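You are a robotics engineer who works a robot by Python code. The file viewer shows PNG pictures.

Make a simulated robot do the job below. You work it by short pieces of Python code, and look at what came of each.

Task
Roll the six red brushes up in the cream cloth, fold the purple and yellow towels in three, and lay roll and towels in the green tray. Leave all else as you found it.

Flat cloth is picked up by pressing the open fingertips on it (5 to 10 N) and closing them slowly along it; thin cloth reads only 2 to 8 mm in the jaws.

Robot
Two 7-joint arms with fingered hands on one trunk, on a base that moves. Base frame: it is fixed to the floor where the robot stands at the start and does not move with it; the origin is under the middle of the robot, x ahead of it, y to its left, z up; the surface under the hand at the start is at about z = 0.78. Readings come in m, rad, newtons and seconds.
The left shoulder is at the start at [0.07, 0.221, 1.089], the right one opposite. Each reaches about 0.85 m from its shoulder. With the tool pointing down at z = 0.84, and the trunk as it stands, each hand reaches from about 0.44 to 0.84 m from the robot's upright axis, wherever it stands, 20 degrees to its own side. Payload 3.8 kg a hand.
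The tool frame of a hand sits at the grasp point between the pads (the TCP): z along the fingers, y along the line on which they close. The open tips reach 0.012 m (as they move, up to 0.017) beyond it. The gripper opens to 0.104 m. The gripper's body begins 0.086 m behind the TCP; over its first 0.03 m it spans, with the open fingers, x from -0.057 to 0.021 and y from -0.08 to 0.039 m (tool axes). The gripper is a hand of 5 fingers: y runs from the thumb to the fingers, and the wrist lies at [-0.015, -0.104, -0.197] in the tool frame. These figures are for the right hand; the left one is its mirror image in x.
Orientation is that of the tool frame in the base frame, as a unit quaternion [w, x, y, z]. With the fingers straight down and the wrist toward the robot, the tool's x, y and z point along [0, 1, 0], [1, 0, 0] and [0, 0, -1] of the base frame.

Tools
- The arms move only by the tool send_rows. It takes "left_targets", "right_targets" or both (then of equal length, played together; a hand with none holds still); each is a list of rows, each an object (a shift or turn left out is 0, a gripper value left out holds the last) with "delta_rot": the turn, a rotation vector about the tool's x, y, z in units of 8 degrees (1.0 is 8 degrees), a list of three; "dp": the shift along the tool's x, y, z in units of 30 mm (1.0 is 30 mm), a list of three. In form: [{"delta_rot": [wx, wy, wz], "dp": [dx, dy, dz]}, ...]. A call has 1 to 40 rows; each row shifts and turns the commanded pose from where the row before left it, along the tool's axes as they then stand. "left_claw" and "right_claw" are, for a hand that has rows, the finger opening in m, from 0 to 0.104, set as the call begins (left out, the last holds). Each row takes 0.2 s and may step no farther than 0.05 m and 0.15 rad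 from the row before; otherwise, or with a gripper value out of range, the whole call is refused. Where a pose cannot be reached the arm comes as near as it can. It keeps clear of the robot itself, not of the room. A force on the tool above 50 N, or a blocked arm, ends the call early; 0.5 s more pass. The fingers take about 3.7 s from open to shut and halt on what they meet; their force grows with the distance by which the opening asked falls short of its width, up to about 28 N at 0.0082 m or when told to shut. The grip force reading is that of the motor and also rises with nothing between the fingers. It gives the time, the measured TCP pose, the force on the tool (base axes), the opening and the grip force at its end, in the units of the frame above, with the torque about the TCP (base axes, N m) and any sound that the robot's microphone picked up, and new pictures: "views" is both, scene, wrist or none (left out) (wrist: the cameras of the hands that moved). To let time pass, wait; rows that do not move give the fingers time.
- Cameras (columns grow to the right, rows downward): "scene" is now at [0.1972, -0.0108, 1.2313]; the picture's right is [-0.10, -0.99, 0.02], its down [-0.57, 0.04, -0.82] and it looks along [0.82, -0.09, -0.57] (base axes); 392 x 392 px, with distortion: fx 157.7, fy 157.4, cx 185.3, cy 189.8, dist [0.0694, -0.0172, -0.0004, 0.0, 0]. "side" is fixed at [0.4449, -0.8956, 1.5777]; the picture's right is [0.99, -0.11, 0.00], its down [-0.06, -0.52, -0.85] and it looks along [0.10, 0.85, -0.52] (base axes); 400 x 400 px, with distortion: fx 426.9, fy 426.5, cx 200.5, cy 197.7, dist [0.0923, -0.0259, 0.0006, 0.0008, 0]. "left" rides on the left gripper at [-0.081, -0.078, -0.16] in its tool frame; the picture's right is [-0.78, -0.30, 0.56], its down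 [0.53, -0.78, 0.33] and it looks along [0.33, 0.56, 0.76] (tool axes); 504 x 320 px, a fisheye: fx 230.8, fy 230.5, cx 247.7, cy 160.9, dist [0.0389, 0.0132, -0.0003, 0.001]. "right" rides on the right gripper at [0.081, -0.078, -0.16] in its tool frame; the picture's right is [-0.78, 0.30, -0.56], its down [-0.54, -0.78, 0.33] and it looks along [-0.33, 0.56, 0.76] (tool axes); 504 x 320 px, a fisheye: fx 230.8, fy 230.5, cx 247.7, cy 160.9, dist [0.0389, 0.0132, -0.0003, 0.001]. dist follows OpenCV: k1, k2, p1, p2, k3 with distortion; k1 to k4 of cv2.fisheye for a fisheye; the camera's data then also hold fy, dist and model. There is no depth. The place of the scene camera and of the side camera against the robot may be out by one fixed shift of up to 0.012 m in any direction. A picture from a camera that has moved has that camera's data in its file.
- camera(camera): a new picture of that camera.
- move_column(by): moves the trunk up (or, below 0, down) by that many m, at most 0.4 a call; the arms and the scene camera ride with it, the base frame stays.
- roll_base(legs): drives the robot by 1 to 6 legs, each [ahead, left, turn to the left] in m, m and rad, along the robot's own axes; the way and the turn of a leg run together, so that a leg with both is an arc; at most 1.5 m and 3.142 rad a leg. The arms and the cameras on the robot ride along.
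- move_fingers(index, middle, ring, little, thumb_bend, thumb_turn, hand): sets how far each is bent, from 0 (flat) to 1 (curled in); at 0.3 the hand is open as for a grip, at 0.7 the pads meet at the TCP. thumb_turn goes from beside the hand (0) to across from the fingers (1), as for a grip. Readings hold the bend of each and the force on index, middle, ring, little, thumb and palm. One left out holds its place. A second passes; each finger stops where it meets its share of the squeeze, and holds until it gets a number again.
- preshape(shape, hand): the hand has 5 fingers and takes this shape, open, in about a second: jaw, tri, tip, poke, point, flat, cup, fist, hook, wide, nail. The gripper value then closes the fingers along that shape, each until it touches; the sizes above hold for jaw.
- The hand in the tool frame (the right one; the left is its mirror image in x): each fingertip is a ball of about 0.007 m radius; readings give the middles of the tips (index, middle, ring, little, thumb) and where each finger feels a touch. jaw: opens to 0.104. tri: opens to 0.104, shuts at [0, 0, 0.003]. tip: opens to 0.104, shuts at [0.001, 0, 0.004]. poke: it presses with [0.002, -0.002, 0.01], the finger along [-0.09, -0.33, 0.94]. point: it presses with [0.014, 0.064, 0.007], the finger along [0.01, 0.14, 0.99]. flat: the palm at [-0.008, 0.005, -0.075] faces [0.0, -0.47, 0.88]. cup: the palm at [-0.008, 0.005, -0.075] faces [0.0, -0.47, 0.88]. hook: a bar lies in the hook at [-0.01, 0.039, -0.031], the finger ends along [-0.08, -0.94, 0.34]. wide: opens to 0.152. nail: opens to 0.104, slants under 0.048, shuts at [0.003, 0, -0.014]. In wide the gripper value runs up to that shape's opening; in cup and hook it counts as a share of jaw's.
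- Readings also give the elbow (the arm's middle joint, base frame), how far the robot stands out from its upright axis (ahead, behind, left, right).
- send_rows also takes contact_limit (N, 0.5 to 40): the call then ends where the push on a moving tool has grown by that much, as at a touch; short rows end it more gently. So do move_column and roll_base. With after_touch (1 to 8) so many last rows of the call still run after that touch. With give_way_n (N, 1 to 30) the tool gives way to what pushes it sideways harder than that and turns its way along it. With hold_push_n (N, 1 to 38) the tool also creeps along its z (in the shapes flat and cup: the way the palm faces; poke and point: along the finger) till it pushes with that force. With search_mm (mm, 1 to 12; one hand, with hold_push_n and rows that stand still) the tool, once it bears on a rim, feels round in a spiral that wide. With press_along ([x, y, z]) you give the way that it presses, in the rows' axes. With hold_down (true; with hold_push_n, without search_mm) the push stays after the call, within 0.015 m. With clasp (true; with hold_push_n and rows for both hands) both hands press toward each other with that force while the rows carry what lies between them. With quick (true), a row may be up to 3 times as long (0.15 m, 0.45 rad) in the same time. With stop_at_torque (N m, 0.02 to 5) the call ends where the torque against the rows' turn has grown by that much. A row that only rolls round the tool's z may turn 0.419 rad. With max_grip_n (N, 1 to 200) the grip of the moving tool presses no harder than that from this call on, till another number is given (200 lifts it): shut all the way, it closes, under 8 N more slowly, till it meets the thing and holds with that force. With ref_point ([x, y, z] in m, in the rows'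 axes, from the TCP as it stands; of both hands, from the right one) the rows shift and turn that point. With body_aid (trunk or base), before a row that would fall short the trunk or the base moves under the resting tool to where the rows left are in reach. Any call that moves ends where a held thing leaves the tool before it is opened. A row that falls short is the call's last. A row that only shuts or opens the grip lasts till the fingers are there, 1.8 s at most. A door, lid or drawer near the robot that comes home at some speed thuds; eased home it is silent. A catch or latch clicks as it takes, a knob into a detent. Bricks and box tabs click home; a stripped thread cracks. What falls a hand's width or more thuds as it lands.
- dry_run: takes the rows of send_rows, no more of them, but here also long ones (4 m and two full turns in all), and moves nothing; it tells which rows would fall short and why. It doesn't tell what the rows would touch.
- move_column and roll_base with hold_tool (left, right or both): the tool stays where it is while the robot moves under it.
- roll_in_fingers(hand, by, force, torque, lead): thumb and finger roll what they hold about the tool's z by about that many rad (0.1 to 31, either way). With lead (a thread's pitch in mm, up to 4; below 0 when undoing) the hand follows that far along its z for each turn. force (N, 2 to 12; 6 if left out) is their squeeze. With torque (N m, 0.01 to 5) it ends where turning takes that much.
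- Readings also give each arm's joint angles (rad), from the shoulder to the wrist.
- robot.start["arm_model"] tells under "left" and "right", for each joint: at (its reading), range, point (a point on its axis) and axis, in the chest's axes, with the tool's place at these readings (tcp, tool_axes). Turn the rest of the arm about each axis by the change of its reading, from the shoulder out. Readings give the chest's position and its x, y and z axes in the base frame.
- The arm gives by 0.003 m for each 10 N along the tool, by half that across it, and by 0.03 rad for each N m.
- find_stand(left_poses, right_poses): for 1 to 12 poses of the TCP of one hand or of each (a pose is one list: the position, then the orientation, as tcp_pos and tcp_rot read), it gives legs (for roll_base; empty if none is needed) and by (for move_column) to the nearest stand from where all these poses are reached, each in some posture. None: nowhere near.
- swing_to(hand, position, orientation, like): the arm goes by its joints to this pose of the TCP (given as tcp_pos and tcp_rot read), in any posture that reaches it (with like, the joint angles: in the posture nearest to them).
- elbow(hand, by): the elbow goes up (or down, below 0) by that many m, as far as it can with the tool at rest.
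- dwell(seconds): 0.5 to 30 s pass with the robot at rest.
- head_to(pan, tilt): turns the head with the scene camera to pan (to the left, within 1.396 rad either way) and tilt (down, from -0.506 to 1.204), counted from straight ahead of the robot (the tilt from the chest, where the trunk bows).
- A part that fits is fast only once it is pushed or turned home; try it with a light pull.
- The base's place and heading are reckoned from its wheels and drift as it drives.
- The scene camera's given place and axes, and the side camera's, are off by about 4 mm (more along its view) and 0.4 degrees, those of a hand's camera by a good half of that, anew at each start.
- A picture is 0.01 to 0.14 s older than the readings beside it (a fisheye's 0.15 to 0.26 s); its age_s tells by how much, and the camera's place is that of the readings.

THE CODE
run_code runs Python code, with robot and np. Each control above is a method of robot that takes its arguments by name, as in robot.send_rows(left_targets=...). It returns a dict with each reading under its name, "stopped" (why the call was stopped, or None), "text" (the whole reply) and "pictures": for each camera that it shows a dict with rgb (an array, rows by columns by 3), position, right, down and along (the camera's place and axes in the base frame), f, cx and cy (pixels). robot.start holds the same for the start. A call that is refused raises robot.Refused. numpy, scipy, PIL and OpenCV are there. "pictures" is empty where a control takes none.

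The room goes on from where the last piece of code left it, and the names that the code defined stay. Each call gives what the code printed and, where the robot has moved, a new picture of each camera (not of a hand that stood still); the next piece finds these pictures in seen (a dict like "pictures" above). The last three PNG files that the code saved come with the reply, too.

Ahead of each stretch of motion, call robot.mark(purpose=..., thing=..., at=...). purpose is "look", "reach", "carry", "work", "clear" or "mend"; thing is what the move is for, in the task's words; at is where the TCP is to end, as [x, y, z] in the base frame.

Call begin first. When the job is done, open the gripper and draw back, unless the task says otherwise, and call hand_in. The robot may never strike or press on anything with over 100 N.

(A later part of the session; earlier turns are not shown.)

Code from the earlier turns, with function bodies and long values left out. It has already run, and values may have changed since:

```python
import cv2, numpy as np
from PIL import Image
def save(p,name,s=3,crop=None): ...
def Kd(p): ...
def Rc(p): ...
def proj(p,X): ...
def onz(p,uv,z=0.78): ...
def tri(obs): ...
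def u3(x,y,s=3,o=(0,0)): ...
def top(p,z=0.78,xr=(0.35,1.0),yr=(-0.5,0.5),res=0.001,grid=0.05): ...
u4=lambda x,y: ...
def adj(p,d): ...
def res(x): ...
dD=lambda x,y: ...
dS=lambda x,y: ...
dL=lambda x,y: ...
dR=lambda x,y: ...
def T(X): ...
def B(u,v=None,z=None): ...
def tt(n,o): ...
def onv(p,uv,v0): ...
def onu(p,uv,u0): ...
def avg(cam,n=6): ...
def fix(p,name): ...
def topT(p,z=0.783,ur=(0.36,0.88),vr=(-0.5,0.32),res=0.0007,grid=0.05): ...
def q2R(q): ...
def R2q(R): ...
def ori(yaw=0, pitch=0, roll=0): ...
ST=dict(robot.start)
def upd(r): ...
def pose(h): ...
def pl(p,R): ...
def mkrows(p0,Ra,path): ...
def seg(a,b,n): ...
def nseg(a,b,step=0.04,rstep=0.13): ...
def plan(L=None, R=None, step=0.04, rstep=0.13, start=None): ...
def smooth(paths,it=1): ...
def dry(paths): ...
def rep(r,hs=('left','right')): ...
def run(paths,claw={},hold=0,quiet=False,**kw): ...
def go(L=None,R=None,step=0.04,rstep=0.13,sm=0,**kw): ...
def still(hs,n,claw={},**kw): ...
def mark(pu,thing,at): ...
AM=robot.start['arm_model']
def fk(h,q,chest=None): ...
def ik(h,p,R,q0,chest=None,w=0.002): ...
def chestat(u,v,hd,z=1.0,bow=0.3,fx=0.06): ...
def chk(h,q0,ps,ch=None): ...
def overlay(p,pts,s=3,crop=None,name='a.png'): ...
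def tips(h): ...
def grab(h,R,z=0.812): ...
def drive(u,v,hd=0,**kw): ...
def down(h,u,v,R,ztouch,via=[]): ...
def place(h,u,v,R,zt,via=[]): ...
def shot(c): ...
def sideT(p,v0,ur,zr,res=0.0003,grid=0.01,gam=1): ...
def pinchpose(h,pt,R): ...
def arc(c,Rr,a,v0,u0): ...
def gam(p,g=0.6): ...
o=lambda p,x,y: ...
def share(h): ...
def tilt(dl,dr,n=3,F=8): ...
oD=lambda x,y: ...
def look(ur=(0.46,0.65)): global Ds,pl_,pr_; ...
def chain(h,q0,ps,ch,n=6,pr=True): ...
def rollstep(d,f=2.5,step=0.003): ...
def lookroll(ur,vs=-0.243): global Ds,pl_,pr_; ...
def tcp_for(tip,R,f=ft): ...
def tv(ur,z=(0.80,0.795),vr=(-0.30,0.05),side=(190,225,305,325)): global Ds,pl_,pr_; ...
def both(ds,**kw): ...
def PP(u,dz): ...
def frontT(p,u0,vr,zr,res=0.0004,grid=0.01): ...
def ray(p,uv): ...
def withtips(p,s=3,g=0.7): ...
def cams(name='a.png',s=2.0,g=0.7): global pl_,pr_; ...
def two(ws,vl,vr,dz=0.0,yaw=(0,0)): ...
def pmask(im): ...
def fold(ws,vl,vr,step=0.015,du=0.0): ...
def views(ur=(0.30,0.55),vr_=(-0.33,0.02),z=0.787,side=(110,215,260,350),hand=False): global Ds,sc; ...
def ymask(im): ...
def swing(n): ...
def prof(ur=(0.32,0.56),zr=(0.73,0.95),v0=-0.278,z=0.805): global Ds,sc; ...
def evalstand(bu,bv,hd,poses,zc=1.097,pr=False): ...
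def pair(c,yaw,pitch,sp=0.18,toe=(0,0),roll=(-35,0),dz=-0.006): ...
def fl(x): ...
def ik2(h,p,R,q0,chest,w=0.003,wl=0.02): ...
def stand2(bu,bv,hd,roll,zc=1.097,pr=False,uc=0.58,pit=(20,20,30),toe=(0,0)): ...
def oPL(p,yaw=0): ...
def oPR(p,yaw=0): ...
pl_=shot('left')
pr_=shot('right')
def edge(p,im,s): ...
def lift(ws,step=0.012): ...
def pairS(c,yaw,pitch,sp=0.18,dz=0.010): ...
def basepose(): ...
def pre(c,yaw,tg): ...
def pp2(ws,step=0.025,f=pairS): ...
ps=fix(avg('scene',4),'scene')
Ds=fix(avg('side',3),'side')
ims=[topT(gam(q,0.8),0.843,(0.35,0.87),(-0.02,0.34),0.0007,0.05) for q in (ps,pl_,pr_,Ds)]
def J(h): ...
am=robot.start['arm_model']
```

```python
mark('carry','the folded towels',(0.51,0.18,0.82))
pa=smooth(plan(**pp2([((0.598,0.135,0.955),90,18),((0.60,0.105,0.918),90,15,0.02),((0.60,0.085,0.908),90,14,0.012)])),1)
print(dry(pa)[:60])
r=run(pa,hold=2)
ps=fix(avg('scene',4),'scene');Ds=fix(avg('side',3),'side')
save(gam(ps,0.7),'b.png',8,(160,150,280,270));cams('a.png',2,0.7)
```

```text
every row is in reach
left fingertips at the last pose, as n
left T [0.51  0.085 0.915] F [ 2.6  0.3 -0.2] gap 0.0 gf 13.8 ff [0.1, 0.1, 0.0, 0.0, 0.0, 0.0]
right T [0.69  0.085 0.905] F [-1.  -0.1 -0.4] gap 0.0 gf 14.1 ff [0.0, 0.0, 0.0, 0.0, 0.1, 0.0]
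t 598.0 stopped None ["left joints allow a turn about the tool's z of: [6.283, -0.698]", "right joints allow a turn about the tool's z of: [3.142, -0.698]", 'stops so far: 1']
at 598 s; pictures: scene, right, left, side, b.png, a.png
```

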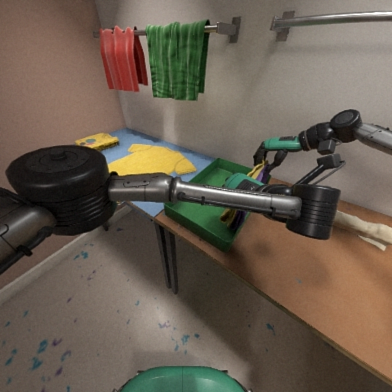

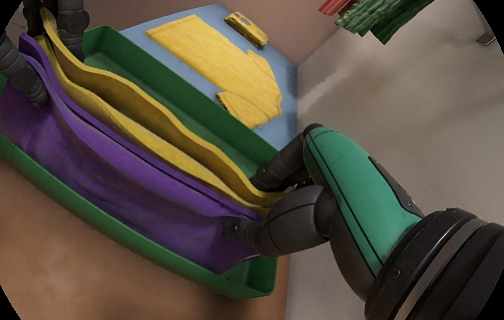

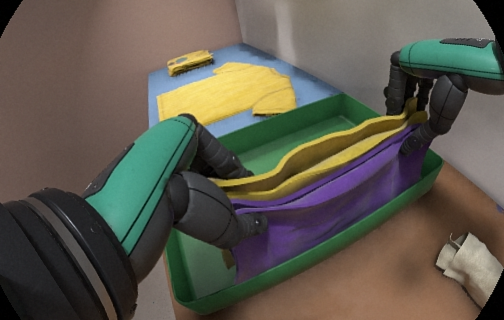

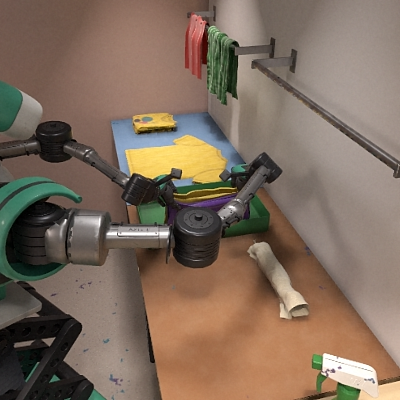

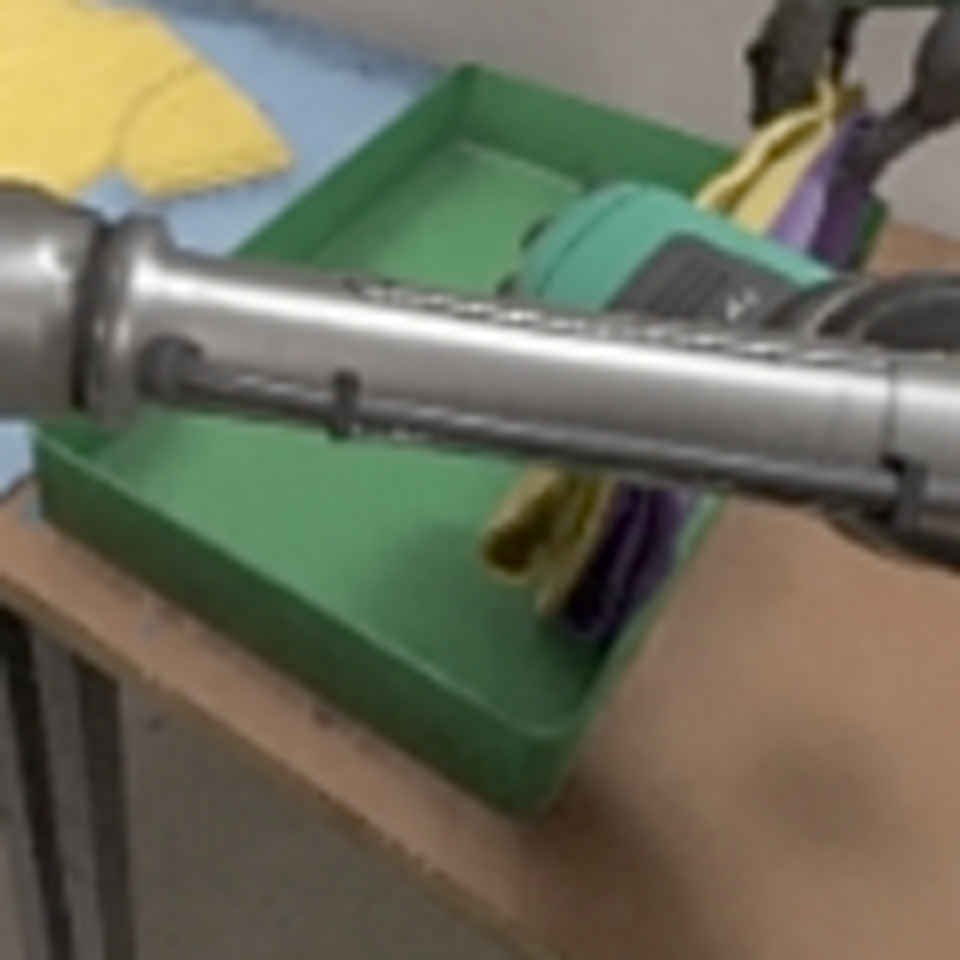

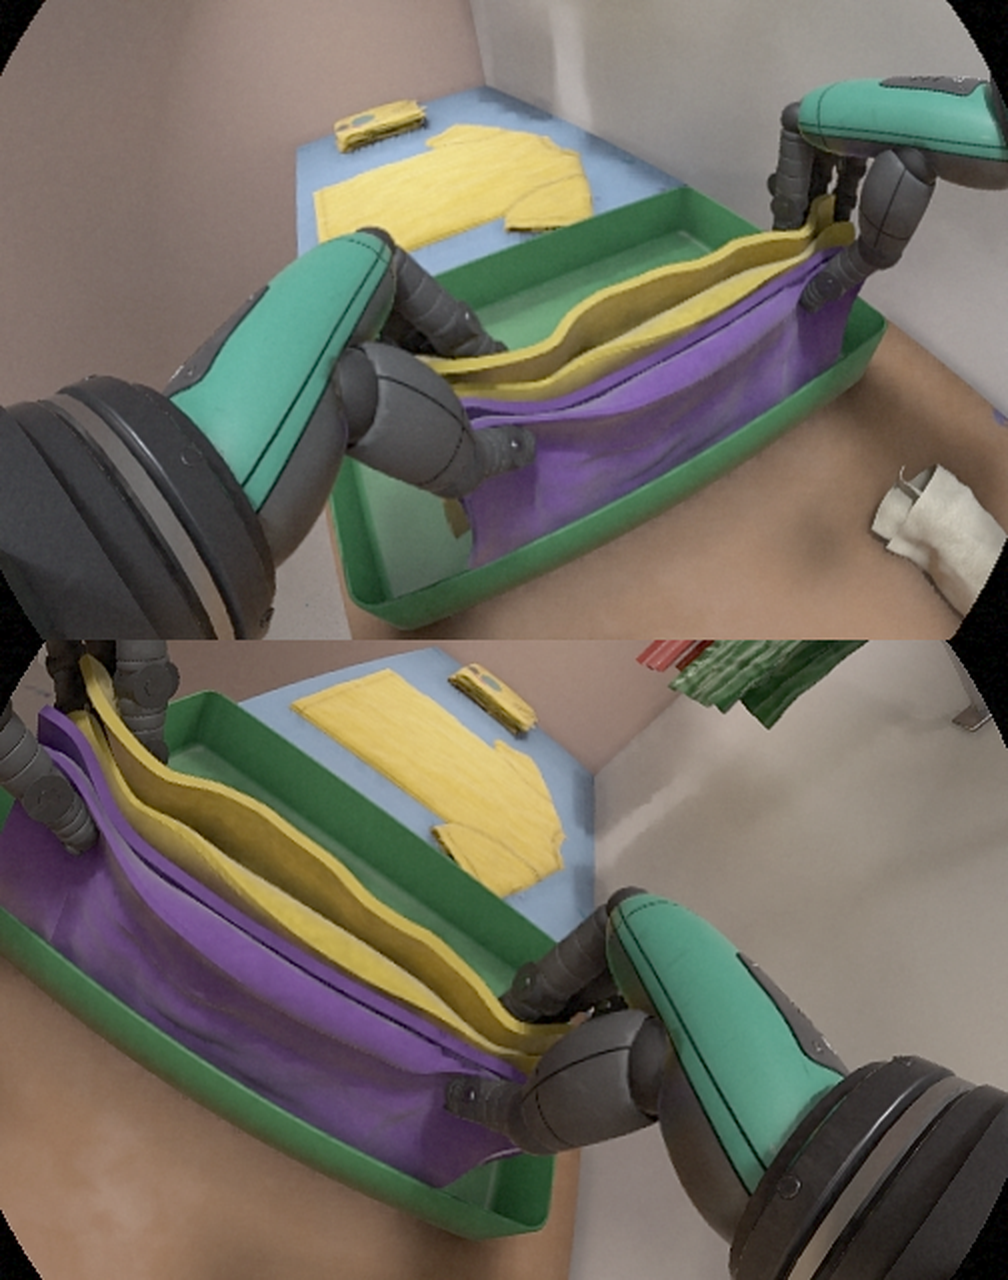

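```python
pa=smooth(plan(**pp2([((0.60,0.084,0.888),90,13,0.012),((0.60,0.10,0.871),90,11,0.012),((0.60,0.13,0.851),90,6,0.013),((0.60,0.16,0.831),90,0,0.013),((0.60,0.178,0.819),90,-4,0.011)])),1)
print(dry(pa)[:60])
r=run(pa,hold=2,contact_limit=8)
ps=fix(avg('scene',4),'scene');Ds=fix(avg('side',3),'side')
save(gam(ps,0.7),'b.png',8,(160,150,280,270));cams('a.png',2,0.7)
```

```text
every row is in reach
left fingertips at the last pose, as n
left T [0.509 0.176 0.828] F [ 3.4 -0.4  2.9] gap 0.0 gf 14.3 ff [0.0, 0.0, 0.0, 0.1, 0.0, 0.0]
right T [0.689 0.176 0.818] F [-2.6 -2.3  2.5] gap 0.0 gf 13.9 ff [0.1, 0.0, 0.0, 0.0, 0.0, 0.1]
t 604.3 stopped None ["left joints allow a turn about the tool's z of: [6.283, -1.396]", "right joints allow a turn about the tool's z of: [2.094, 0.0]", 'stops so far: 1']
at 604 s; pictures: scene, right, left, side, b.png, a.png
```

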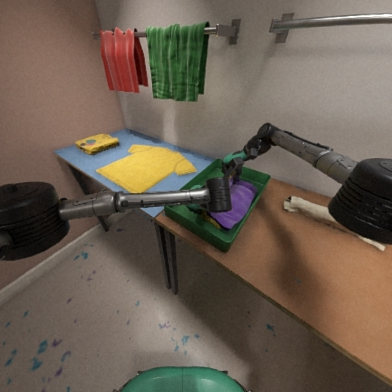

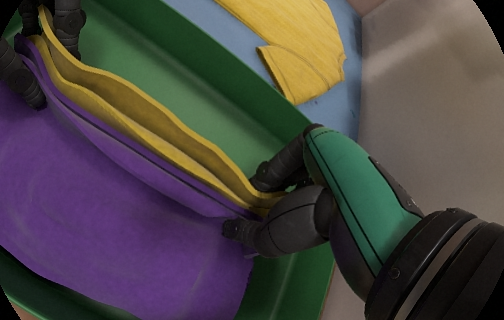

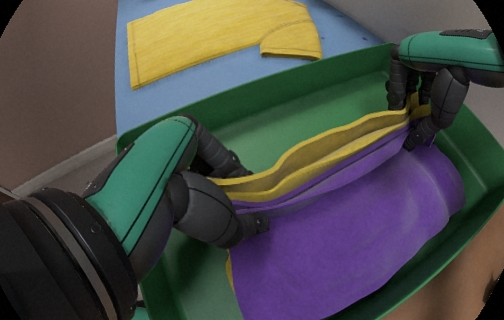

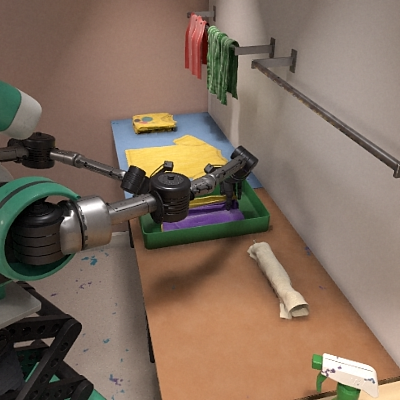

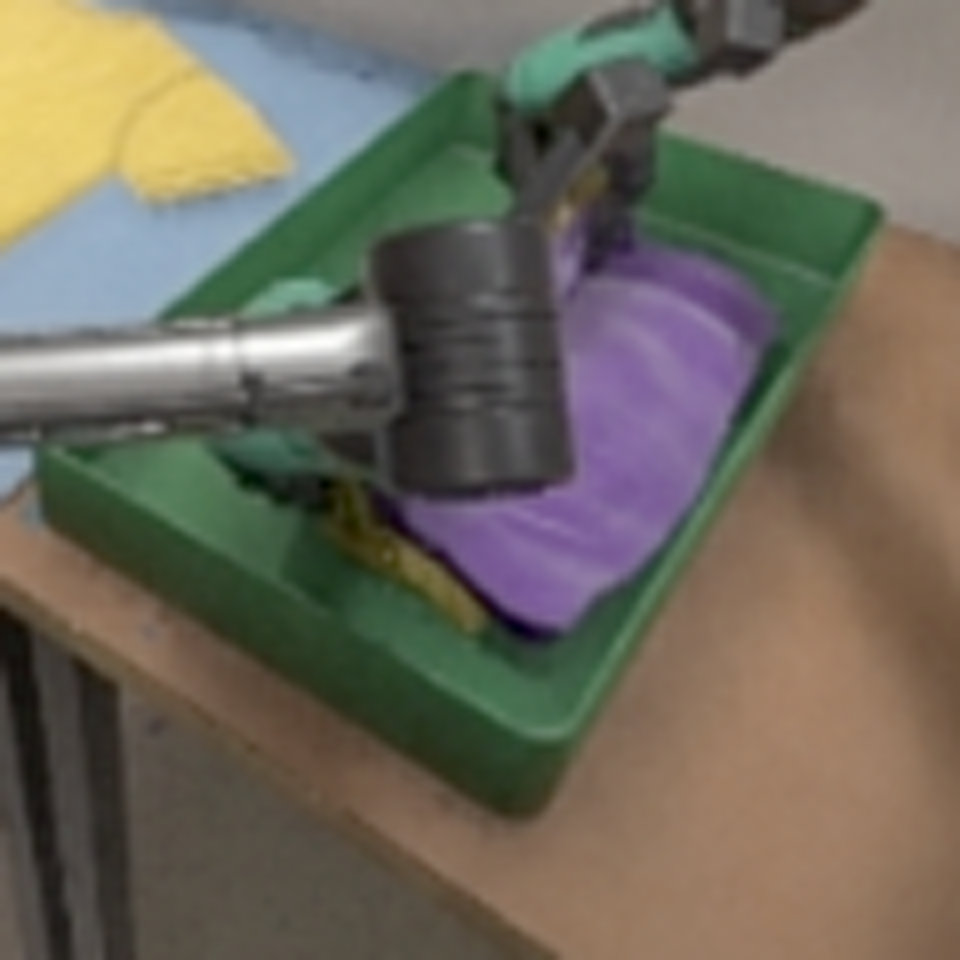

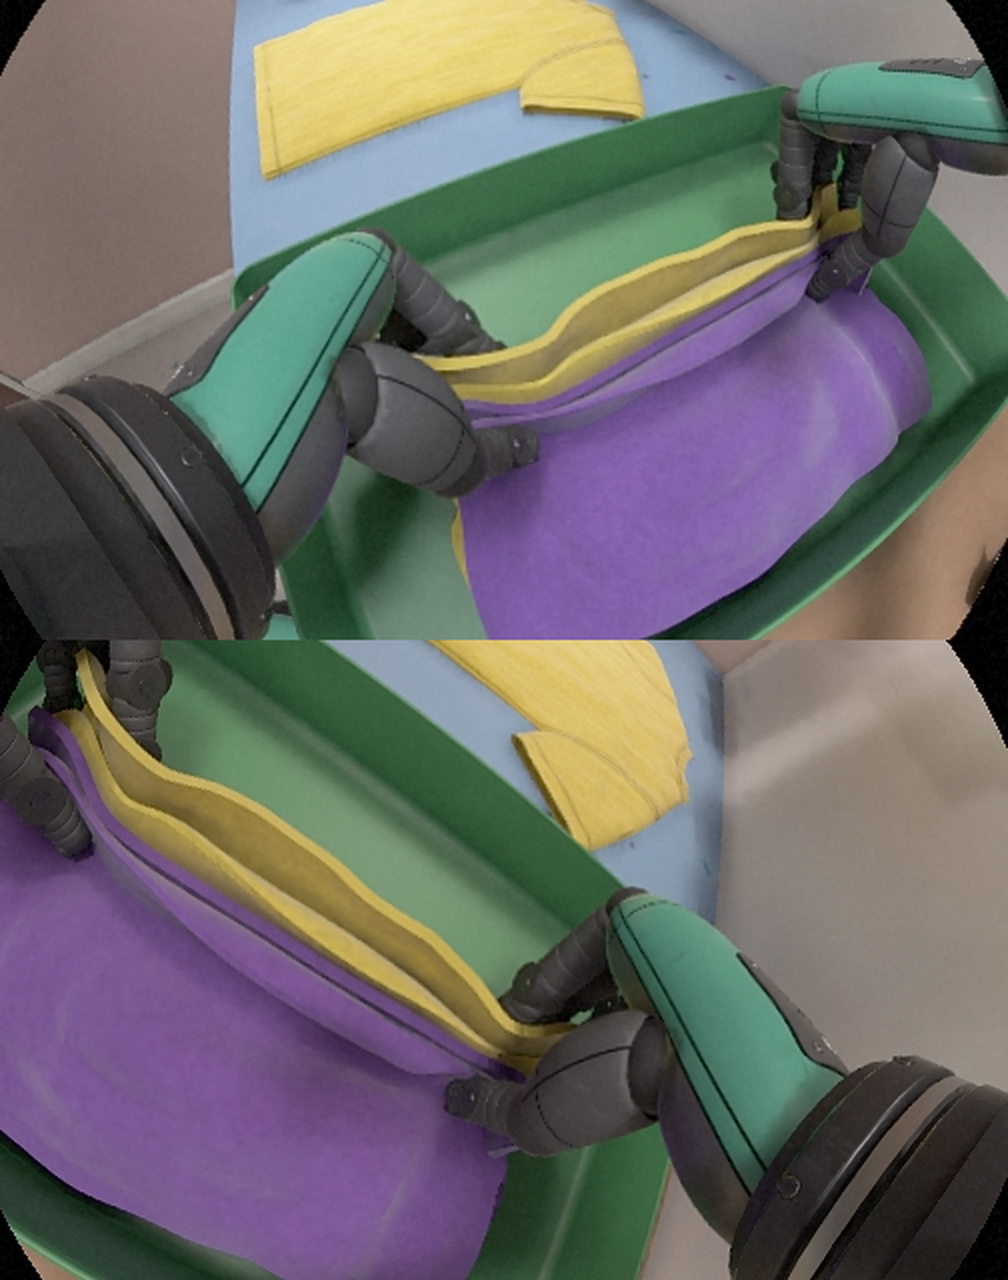

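```python
mark('clear','the folded towels',(0.51,0.215,0.90))
pa=plan(**pp2([((0.60,0.180,0.821),90,-4,0.002),((0.60,0.212,0.838),90,0,0.0042),((0.60,0.218,0.90),90,10,0.016)]))
print(len(pa['left']),dry(pa)[:200])
if dry(pa).startswith('every'):
    r=run(pa,claw={'left':0.062,'right':0.062},hold=1)
    ps=fix(avg('scene',4),'scene');Ds=fix(avg('side',3),'side')
    save(gam(ps,0.7),'b.png',8,(160,150,280,270));cams('a.png',2,0.7)
```

```text
15 right hand would fall short: row 8, 11 (row 8: the arm is stretched; short by 0.005 m and 0.0 rad; another posture of the arm reaches the last pose; with body_aid the robot looks for a place from whic
at 604 s; pictures: scene, side
```

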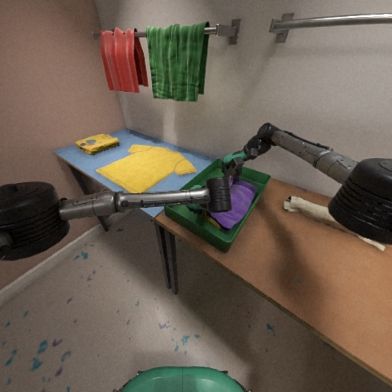

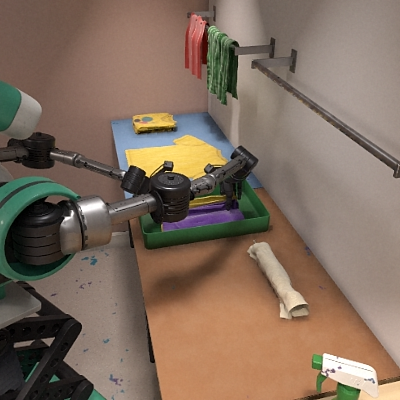

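```python
pa=plan(**pp2([((0.60,0.180,0.821),90,-3,0.002),((0.60,0.212,0.842),90,9,0.0045),((0.598,0.222,0.90),90,18,0.016)]))
print(len(pa['left']),dry(pa)[:200])
if dry(pa).startswith('every'):
    r=run(pa,claw={'left':0.062,'right':0.062},hold=1)
    ps=fix(avg('scene',4),'scene');Ds=fix(avg('side',3),'side')
    save(gam(ps,0.7),'b.png',8,(160,150,280,270));cams('a.png',2,0.7)
```

```text
15 every row is in reach
left fingertips at the last pose, as now bent (base frame): [[0.481, 0.291, 0.904], [0.468, 0.293, 0.896], [0.451, 0.291, 0.892], [0.432, 0.29, 0.896], [0.476, 0.266, 0.894]]
rig
left T [0.508 0.224 0.906] F [ 0.6  0.3 -0.1] gap 0.0628 gf 0.0 ff [0.0, 0.0, 0.0, 0.0, 0.0, 0.0]
right T [0.688 0.224 0.896] F [ 0.8 -0.3  0.3] gap 0.0628 gf 0.1 ff [0.0, 0.0, 0.0, 0.0, 0.0, 0.0]
t 608.0 stopped None ["left joints allow a turn about the tool's z of: [6.109, -1.047]", "right joints allow a turn about the tool's z of: [0.524, -0.175]", 'stops so far: 1']
at 608 s; pictures: scene, right, left, side, b.png, a.png
```

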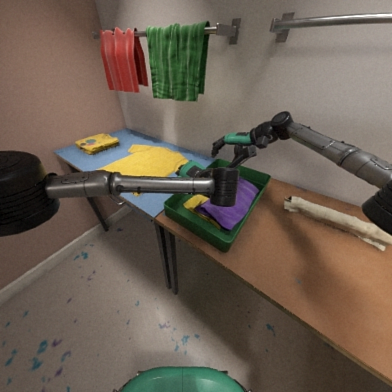

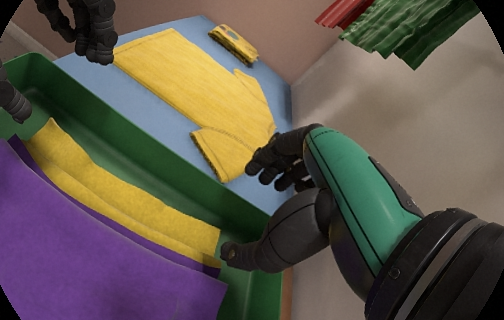

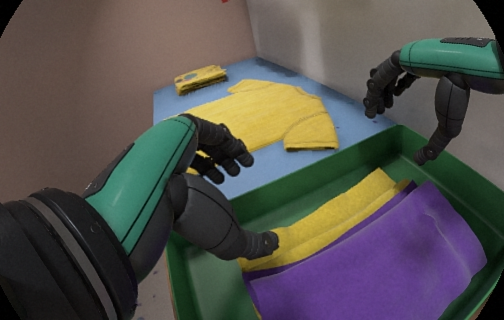

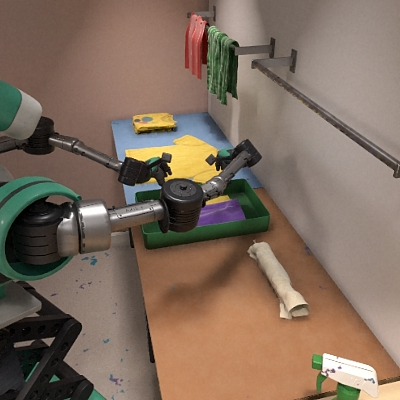

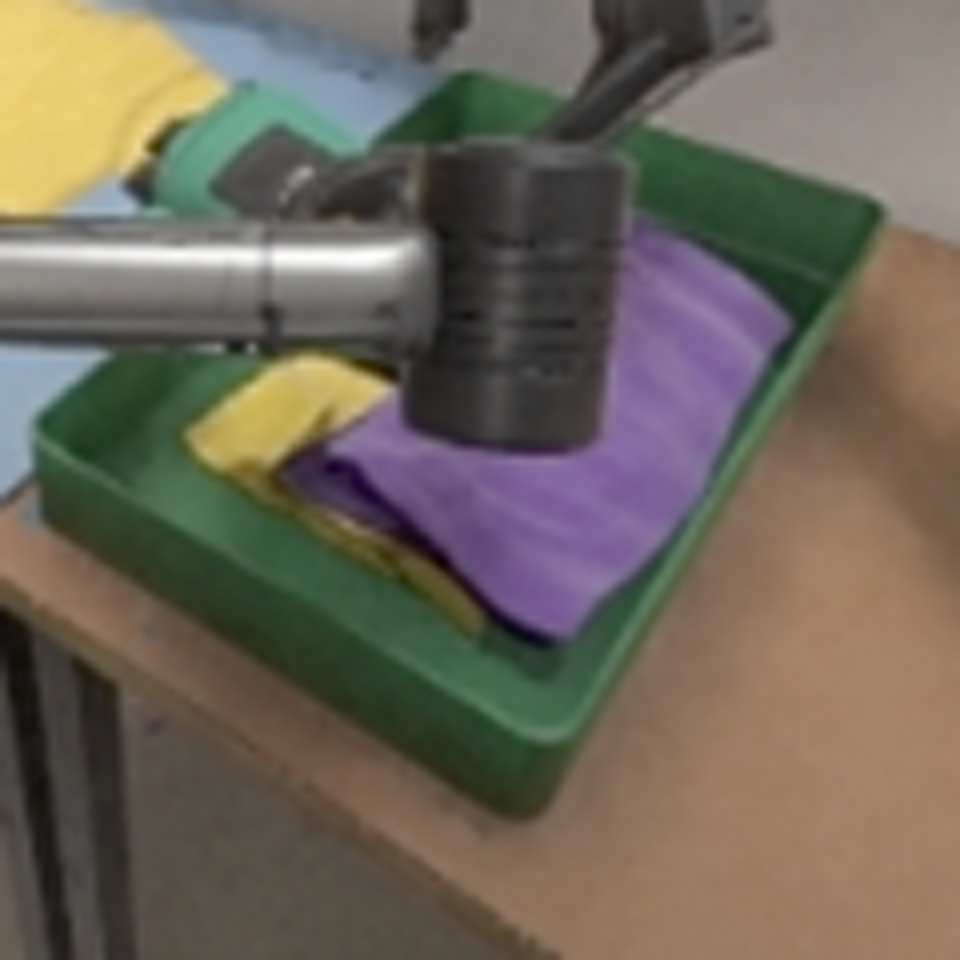

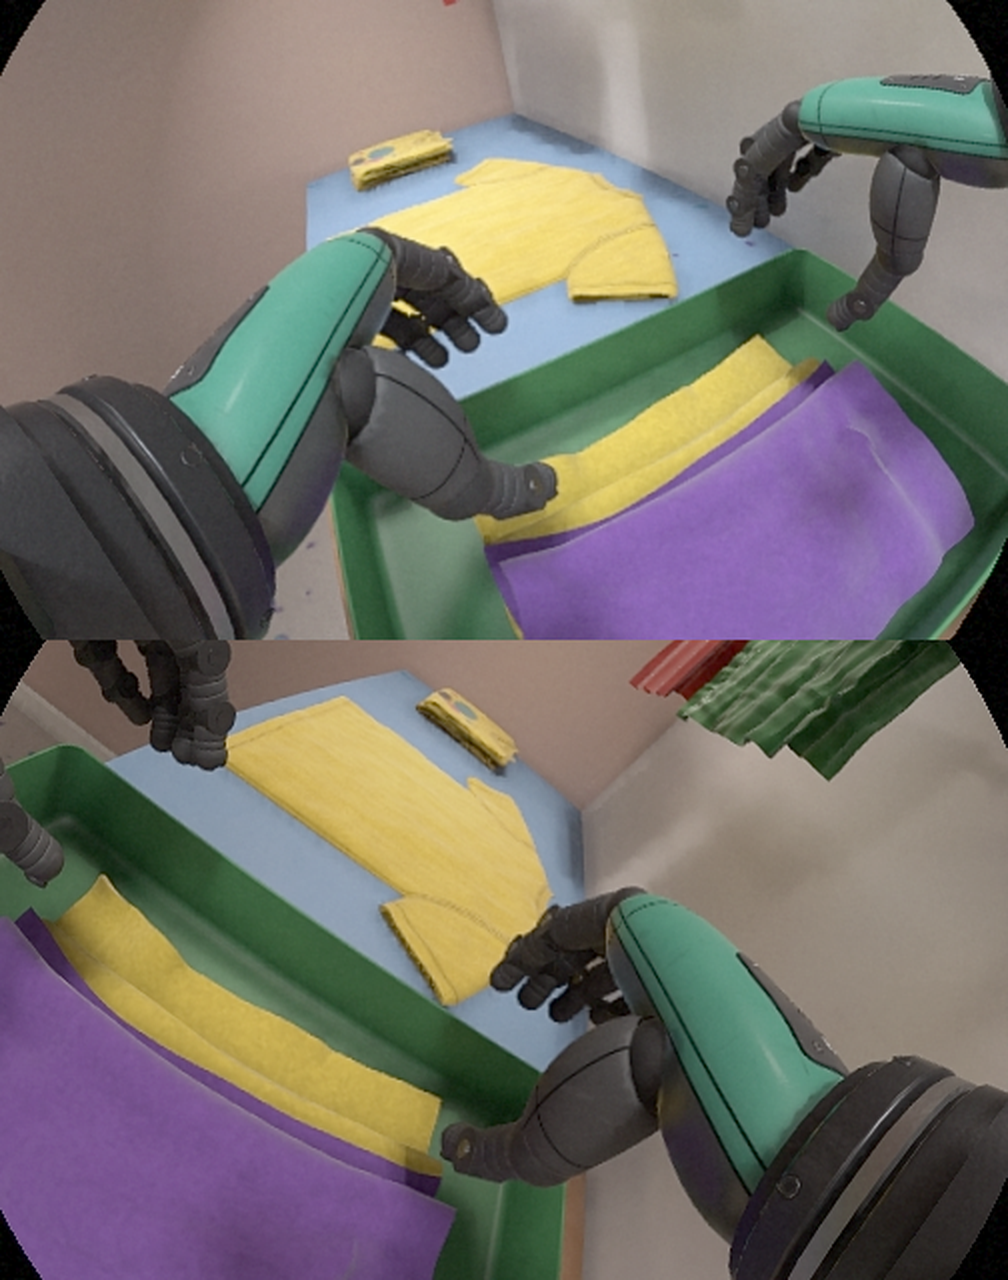

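```python
pl_=fix(avg('left',2),'left');pr_=fix(avg('right',2),'right')
ims=[topT(gam(q,0.8),z,(0.40,0.80),(0.02,0.30),0.0006,0.02) for q,z in ((pl_,0.797),(pr_,0.787),(ps,0.789))]
Image.fromarray(np.hstack(ims)).save('a.png')
tt('y flap far',[(pl_,(758/2,335/2)),(pr_,(441/2,(1099-640)/2))])
tt('y fold far',[(pl_,(817/2,360/2)),(pr_,(441/2,(1168-640)/2))])
tt('p flap far',[(pl_,(834/2,372/2)),(pr_,(436/2,(1196-640)/2))])
tt('p fold far',[(pl_,(861/2,362/2)),(pr_,(456/2,(1209-640)/2))])
tt('y flap near',[(ps,(160+184/8,150+434/8)),(pr_,(103/2,(874-640)/2))])
tt('y fold near',[(pl_,(484/2,540/2)),(pr_,(48/2,(920-640)/2))])
tt('p flap near',[(pl_,(485/2,547/2)),(pr_,(30/2,(908-640)/2))])
tt('p top far right',[(pl_,(974/2,523/2)),(ps,(160+796/8,150+322/8))])
print(T(onz(ps,(160+482/8,150+632/8),0.79)),T(onz(ps,(160+565/8,150+640/8),0.80)))
save(gam(ps,0.6),'b.png',14,(175,185,245,245))
```

```text
y flap far [0.679 0.347 0.809] table [0.717 0.258 0.809] [0.0071, 0.0071]
y fold far [0.686 0.294 0.828] table [0.718 0.205 0.828] [0.0058, 0.0058]
p flap far [0.687 0.278 0.83 ] table [0.717 0.189 0.83 ] [0.0063, 0.0063]
p fold far [0.688 0.265 0.852] table [0.716 0.175 0.852] [0.0047, 0.0047]
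y flap near [0.438 0.314 0.797] table [0.474 0.255 0.797] [0.0011, 0.0011]
y fold near [0.445 0.275 0.801] table [0.476 0.217 0.801] [0.0064, 0.0064]
p flap near [0.446 0.264 0.819] table [0.476 0.205 0.819] [0.0052, 0.0052]
p top far right [0.756 0.158 0.763] table [0.77  0.061 0.763] [0.0003, 0.0003]
[0.464 0.095 0.79 ] [0.473 0.066 0.8  ]
at 608 s; pictures: a.png, b.png
```

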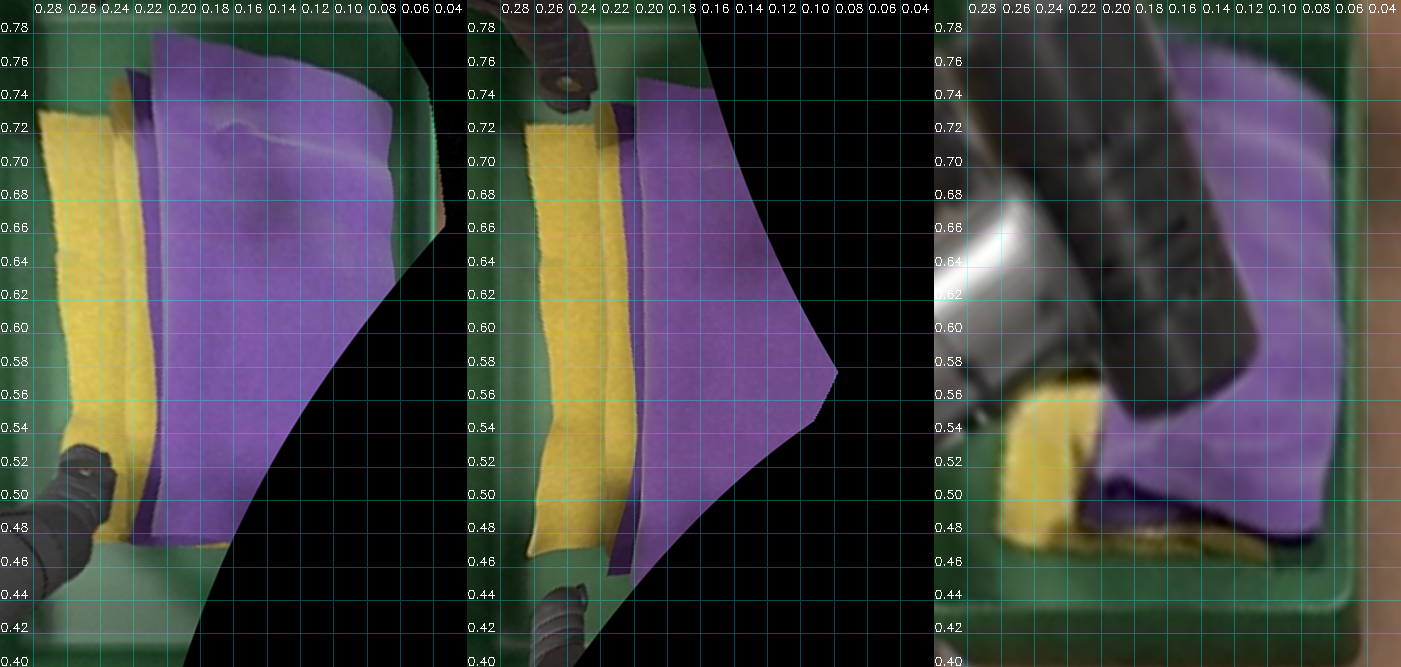

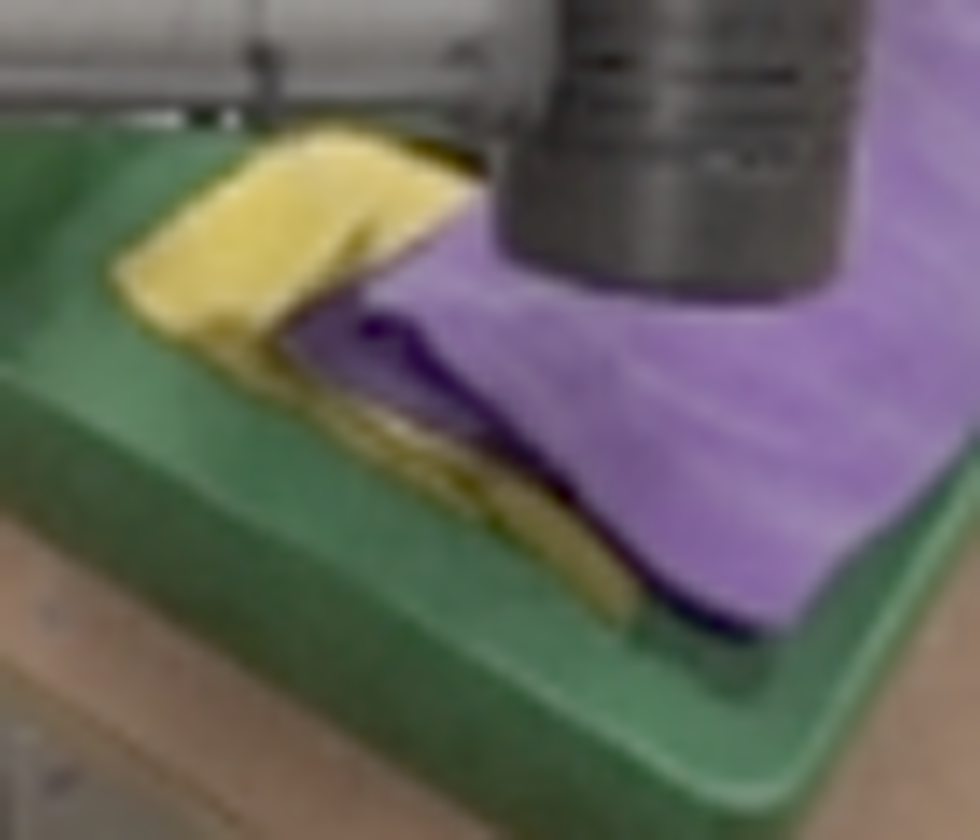

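```python
def pairF(c,yaw,pitch,rl=-12,sp=0.178,dz=0.009):
    n=np.array([-np.sin(np.radians(yaw)),np.cos(np.radians(yaw)),0]);c=np.array(c,float)
    return (c+n*sp/2+[0,0,dz],ori(yaw-2,pitch,rl)),(c-n*sp/2,ori(yaw+2,pitch,-3*-1*0))
print(ST['stands out'],ST['trunk travel left (down, up)'],T(ST['chest position']),J('left'),J('right'))
print(np.round(AM['left']['range'],2).tolist())
ws0=[((0.593,0.205,0.85),90,-8),((0.593,0.20,0.797),90,-12),((0.593,0.185,0.80),90,-12),((0.593,0.225,0.825),90,0),((0.593,0.23,0.815),90,5),((0.593,0.225,0.88),90,8)]
for tg in [(-0.002,-0.10,37),(0.02,-0.06,37),(0.03,-0.03,37),(0.03,-0.06,45)]:
    ws=[(*pre(c,y,tg),p) for c,y,p in ws0]
    pa=plan(**pp2(ws,0.03,pairF))
    print(tg,dry(pa).split('left fingertips')[0][:420])
```

```text
[0.81, 0.39, 0.36, 0.39] [-0.173, 0.284] [ 0.022 -0.082  1.098] [ 1.7   0.16 -1.66  1.64  0.44 -1.75  2.35] [ 1.64  0.49 -1.37  0.7   2.17 -0.94 -1.04]
[[-1.15, 2.97], [-0.4, 2.57], [-2.57, 2.57], [0.03, 2.51], [-2.86, 2.86], [-2.01, 2.01], [-3.0, 3.0]]
(-0.002, -0.1, 37) right hand would fall short: row 5, 6, 7 (row 5: the arm is stretched; short by 0.009 m and 0.087 rad; another posture of the arm reaches the last pose; with body_aid the robot looks for a place from which the rows are in reach)

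(0.02, -0.06, 37) every row is in reach

(0.03, -0.03, 37) every row is in reach

(0.03, -0.06, 45) every row is in reach
at 608 s; pictures: scene, side
```

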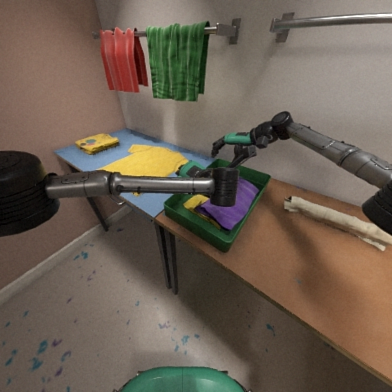

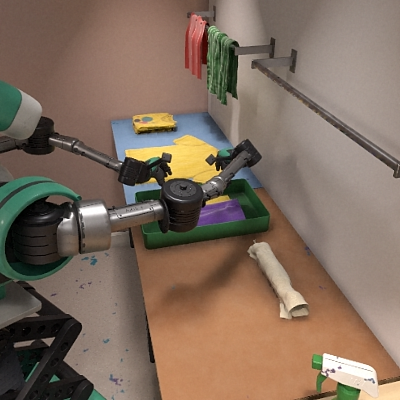

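```python
mark('mend','the yellow towel',(0.504,0.20,0.806))
r=drive(0.022,-0.052,37,hold_tool='both')
pa=smooth(plan(**pp2([((0.593,0.207,0.868),90,0,0.02),((0.593,0.202,0.842),90,-10,0.02)],0.02,pairF)),1)
print(dry(pa)[:100])
if dry(pa).startswith('every'):
    r=run(pa,claw={'left':0.046,'right':0.046},hold=1)
for h in('left','right'): print(h,np.array([T(t) for t in tips(h)]).tolist(),J(h))
shot('left');pl_=fix(avg('left',2),'left');pr_=fix(avg('right',2),'right');ps=fix(avg('scene',4),'scene')
ims=[topT(gam(q,0.8),z,(0.40,0.80),(0.02,0.30),0.0006,0.02) for q,z in ((pl_,0.797),(pr_,0.787))]
Image.fromarray(np.hstack(ims)).save('b.png');cams('a.png',2,0.7)
```

```text
left T [0.507 0.223 0.905] F [0.8 0.4 0. ] gap 0.0628 gf 0.1 ff [0.0, 0.0, 0.0, 0.0, 0.0, 0.0]
right T [0.688 0.223 0.895] F [ 0.7 -0.2  0.4] gap 0.0628 gf 0.1 ff [0.0, 0.0, 0.0, 0.0, 0.1, 0.0]
t 609.7 stopped None ['stops so far: 1']
base [ 0.021 -0.055  0.   ] 36.93234178409955
every row is in reach
left fingertips at the last pose, as now bent (base frame): [[0.477, 0.301, 0.
left T [0.504 0.201 0.852] F [ 0.5 -0.2  0.1] gap 0.0467 gf 0.1 ff [0.0, 0.0, 0.0, 0.0, 0.0, 0.0]
right T [0.681 0.201 0.844] F [-0.2  0.  -0.4] gap 0.0462 gf 0.1 ff [0.0, 0.1, 0.0, 0.0, 0.0, 0.0]
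t 611.6 stopped None ["left joints allow a turn about the tool's z of: [1.745, -1.222]", "right joints allow a turn about the tool's z of: [2.269, -0.349]", 'stops so far: 1']
left [[0.5103, 0.23, 0.8442], [0.4946, 0.2291, 0.8408], [0.4775, 0.2325, 0.8397], [0.46, 0.2356, 0.8487], [0.503, 0.1711, 0.8545]] [ 1.66  0.06 -1.52  1.44  0.96 -1.76  2.3 ]
right [[0.6738, 0.2298, 0.834], [0.692, 0.2296, 0.8339], [0.7071, 0.2323, 0.8378], [0.7219, 0.237, 0.85], [0.6822, 0.1697, 0.846]] [ 1.76  0.53 -1.64  0.88  1.9  -1.12 -0.69]
at 612 s; pictures: scene, right, left, side, b.png, a.png
```

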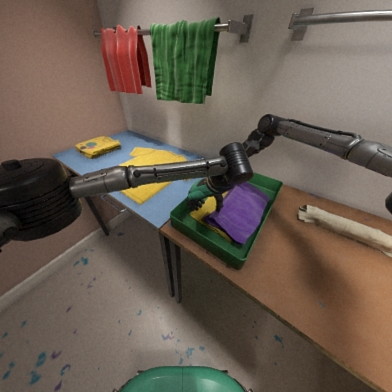

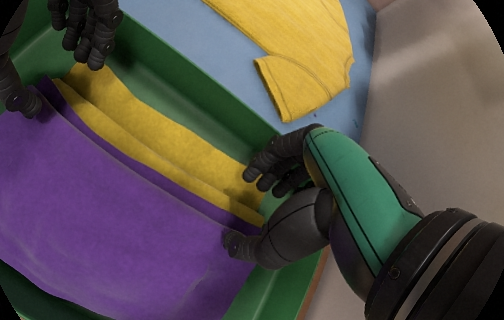

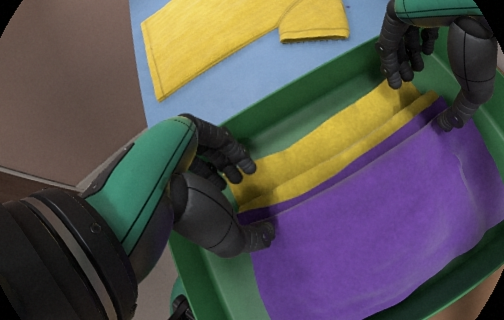

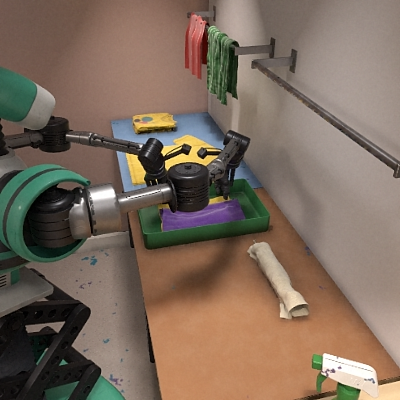

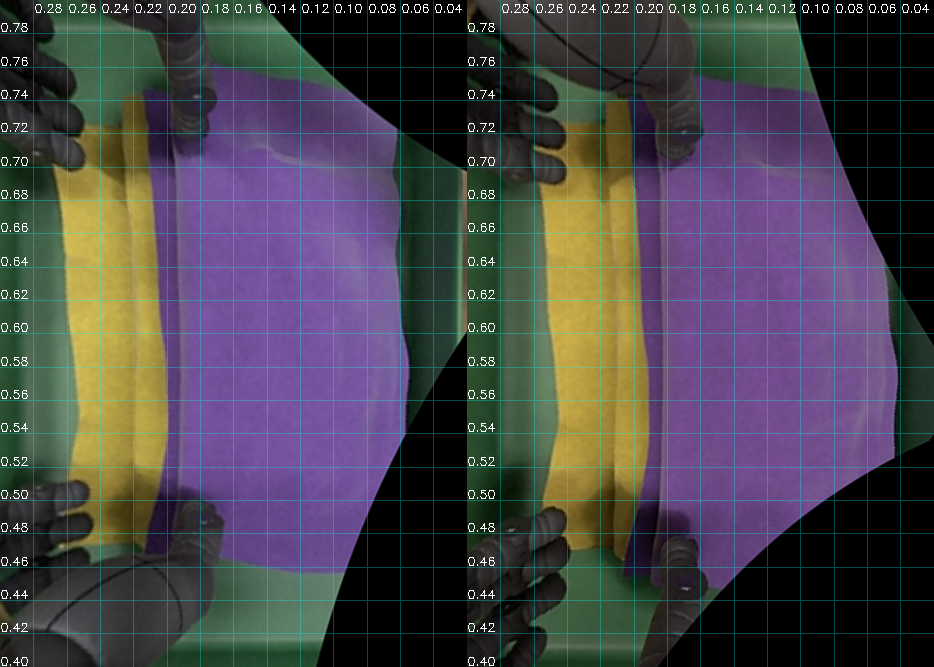

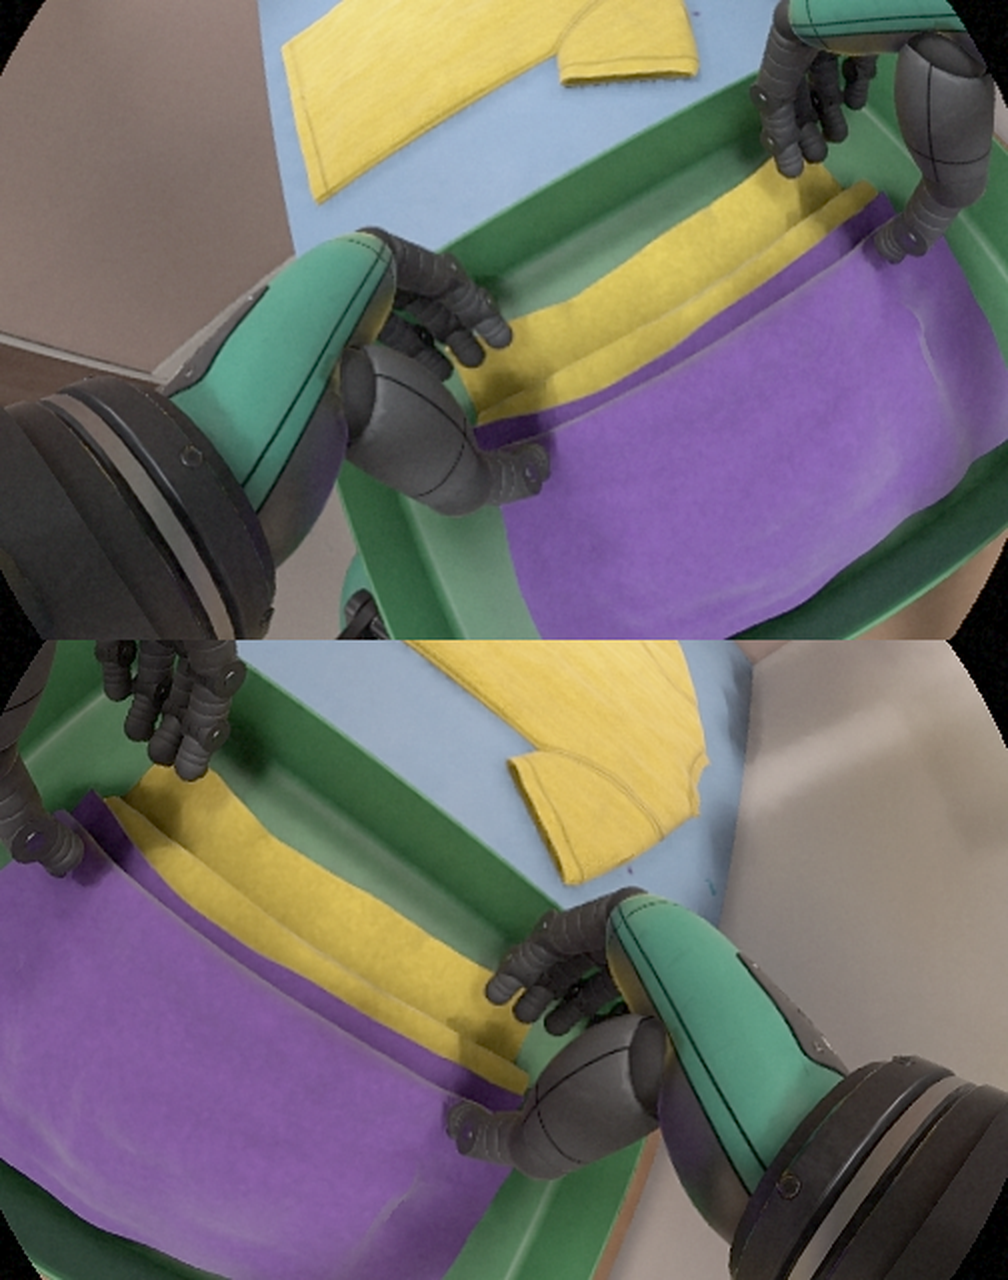

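```python
pa=plan(**pp2([((0.598,0.198,0.825),90,-17,0.01),((0.598,0.198,0.803),90,-17,0.004)],0.02,pairF))
print(dry(pa)[:300])
if dry(pa).startswith('every'):
    r=run(pa,contact_limit=2.5)
    for h in('left','right'): print(h,np.array([T(t) for t in tips(h)]).tolist(),ST.get(h+'_touch') if h+'_touch' in r else None)
    cams('a.png',2,0.7)
```

```text
every row is in reach
left fingertips at the last pose, as now bent (base frame): [[0.484, 0.29, 0.801], [0.468, 0.286, 0.797], [0.451, 0.286, 0.796], [0.433, 0.289, 0.805], [0.484, 0.231, 0.818]]
right fingertips at the last pose, as now bent (base frame): [[0.646, 0.311, 0.789], [0.662, 0.313, 0.7
left T [0.509 0.198 0.817] F [0.7 0.2 0.6] gap 0.0469 gf 0.0 ff [0.0, 0.0, 0.0, 0.1, 0.0, 0.0]
right T [0.687 0.199 0.809] F [-0.3 -0.4  1.3] gap 0.0467 gf 0.0 ff [0.1, 0.0, 0.1, 0.1, 0.0, 0.1]
t 614.2 stopped stopped in row 8 (right hand): the force on the tool changed by as much as was asked; the commanded pose now lies on the row's line, as far along as the tool got ["left joints allow a turn about the tool's z of: [1.745, -1.222]", "right joints allow a turn about the tool's z of: [1.92, 0.0]", 'stops so far: 1', "stopped in row 8 (right hand): the force on the tool changed by as much as was asked; the commanded pose now lies on the row's line, as far along as the tool got"]
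left [[0.516, 0.2256, 0.8061], [0.5004, 0.2242, 0.8028], [0.4832, 0.2275, 0.8012], [0.4656, 0.2316, 0.8096], [0.5085, 0.1683, 0.8234]] None
right [[0.6791, 0.2267, 0.7958], [0.6973, 0.2265, 0.7957], [0.7124, 0.2296, 0.7992], [0.7272, 0.2357, 0.8107], [0.6885, 0.1669, 0.8149]] None
at 614 s; pictures: scene, right, left, side, a.png
```

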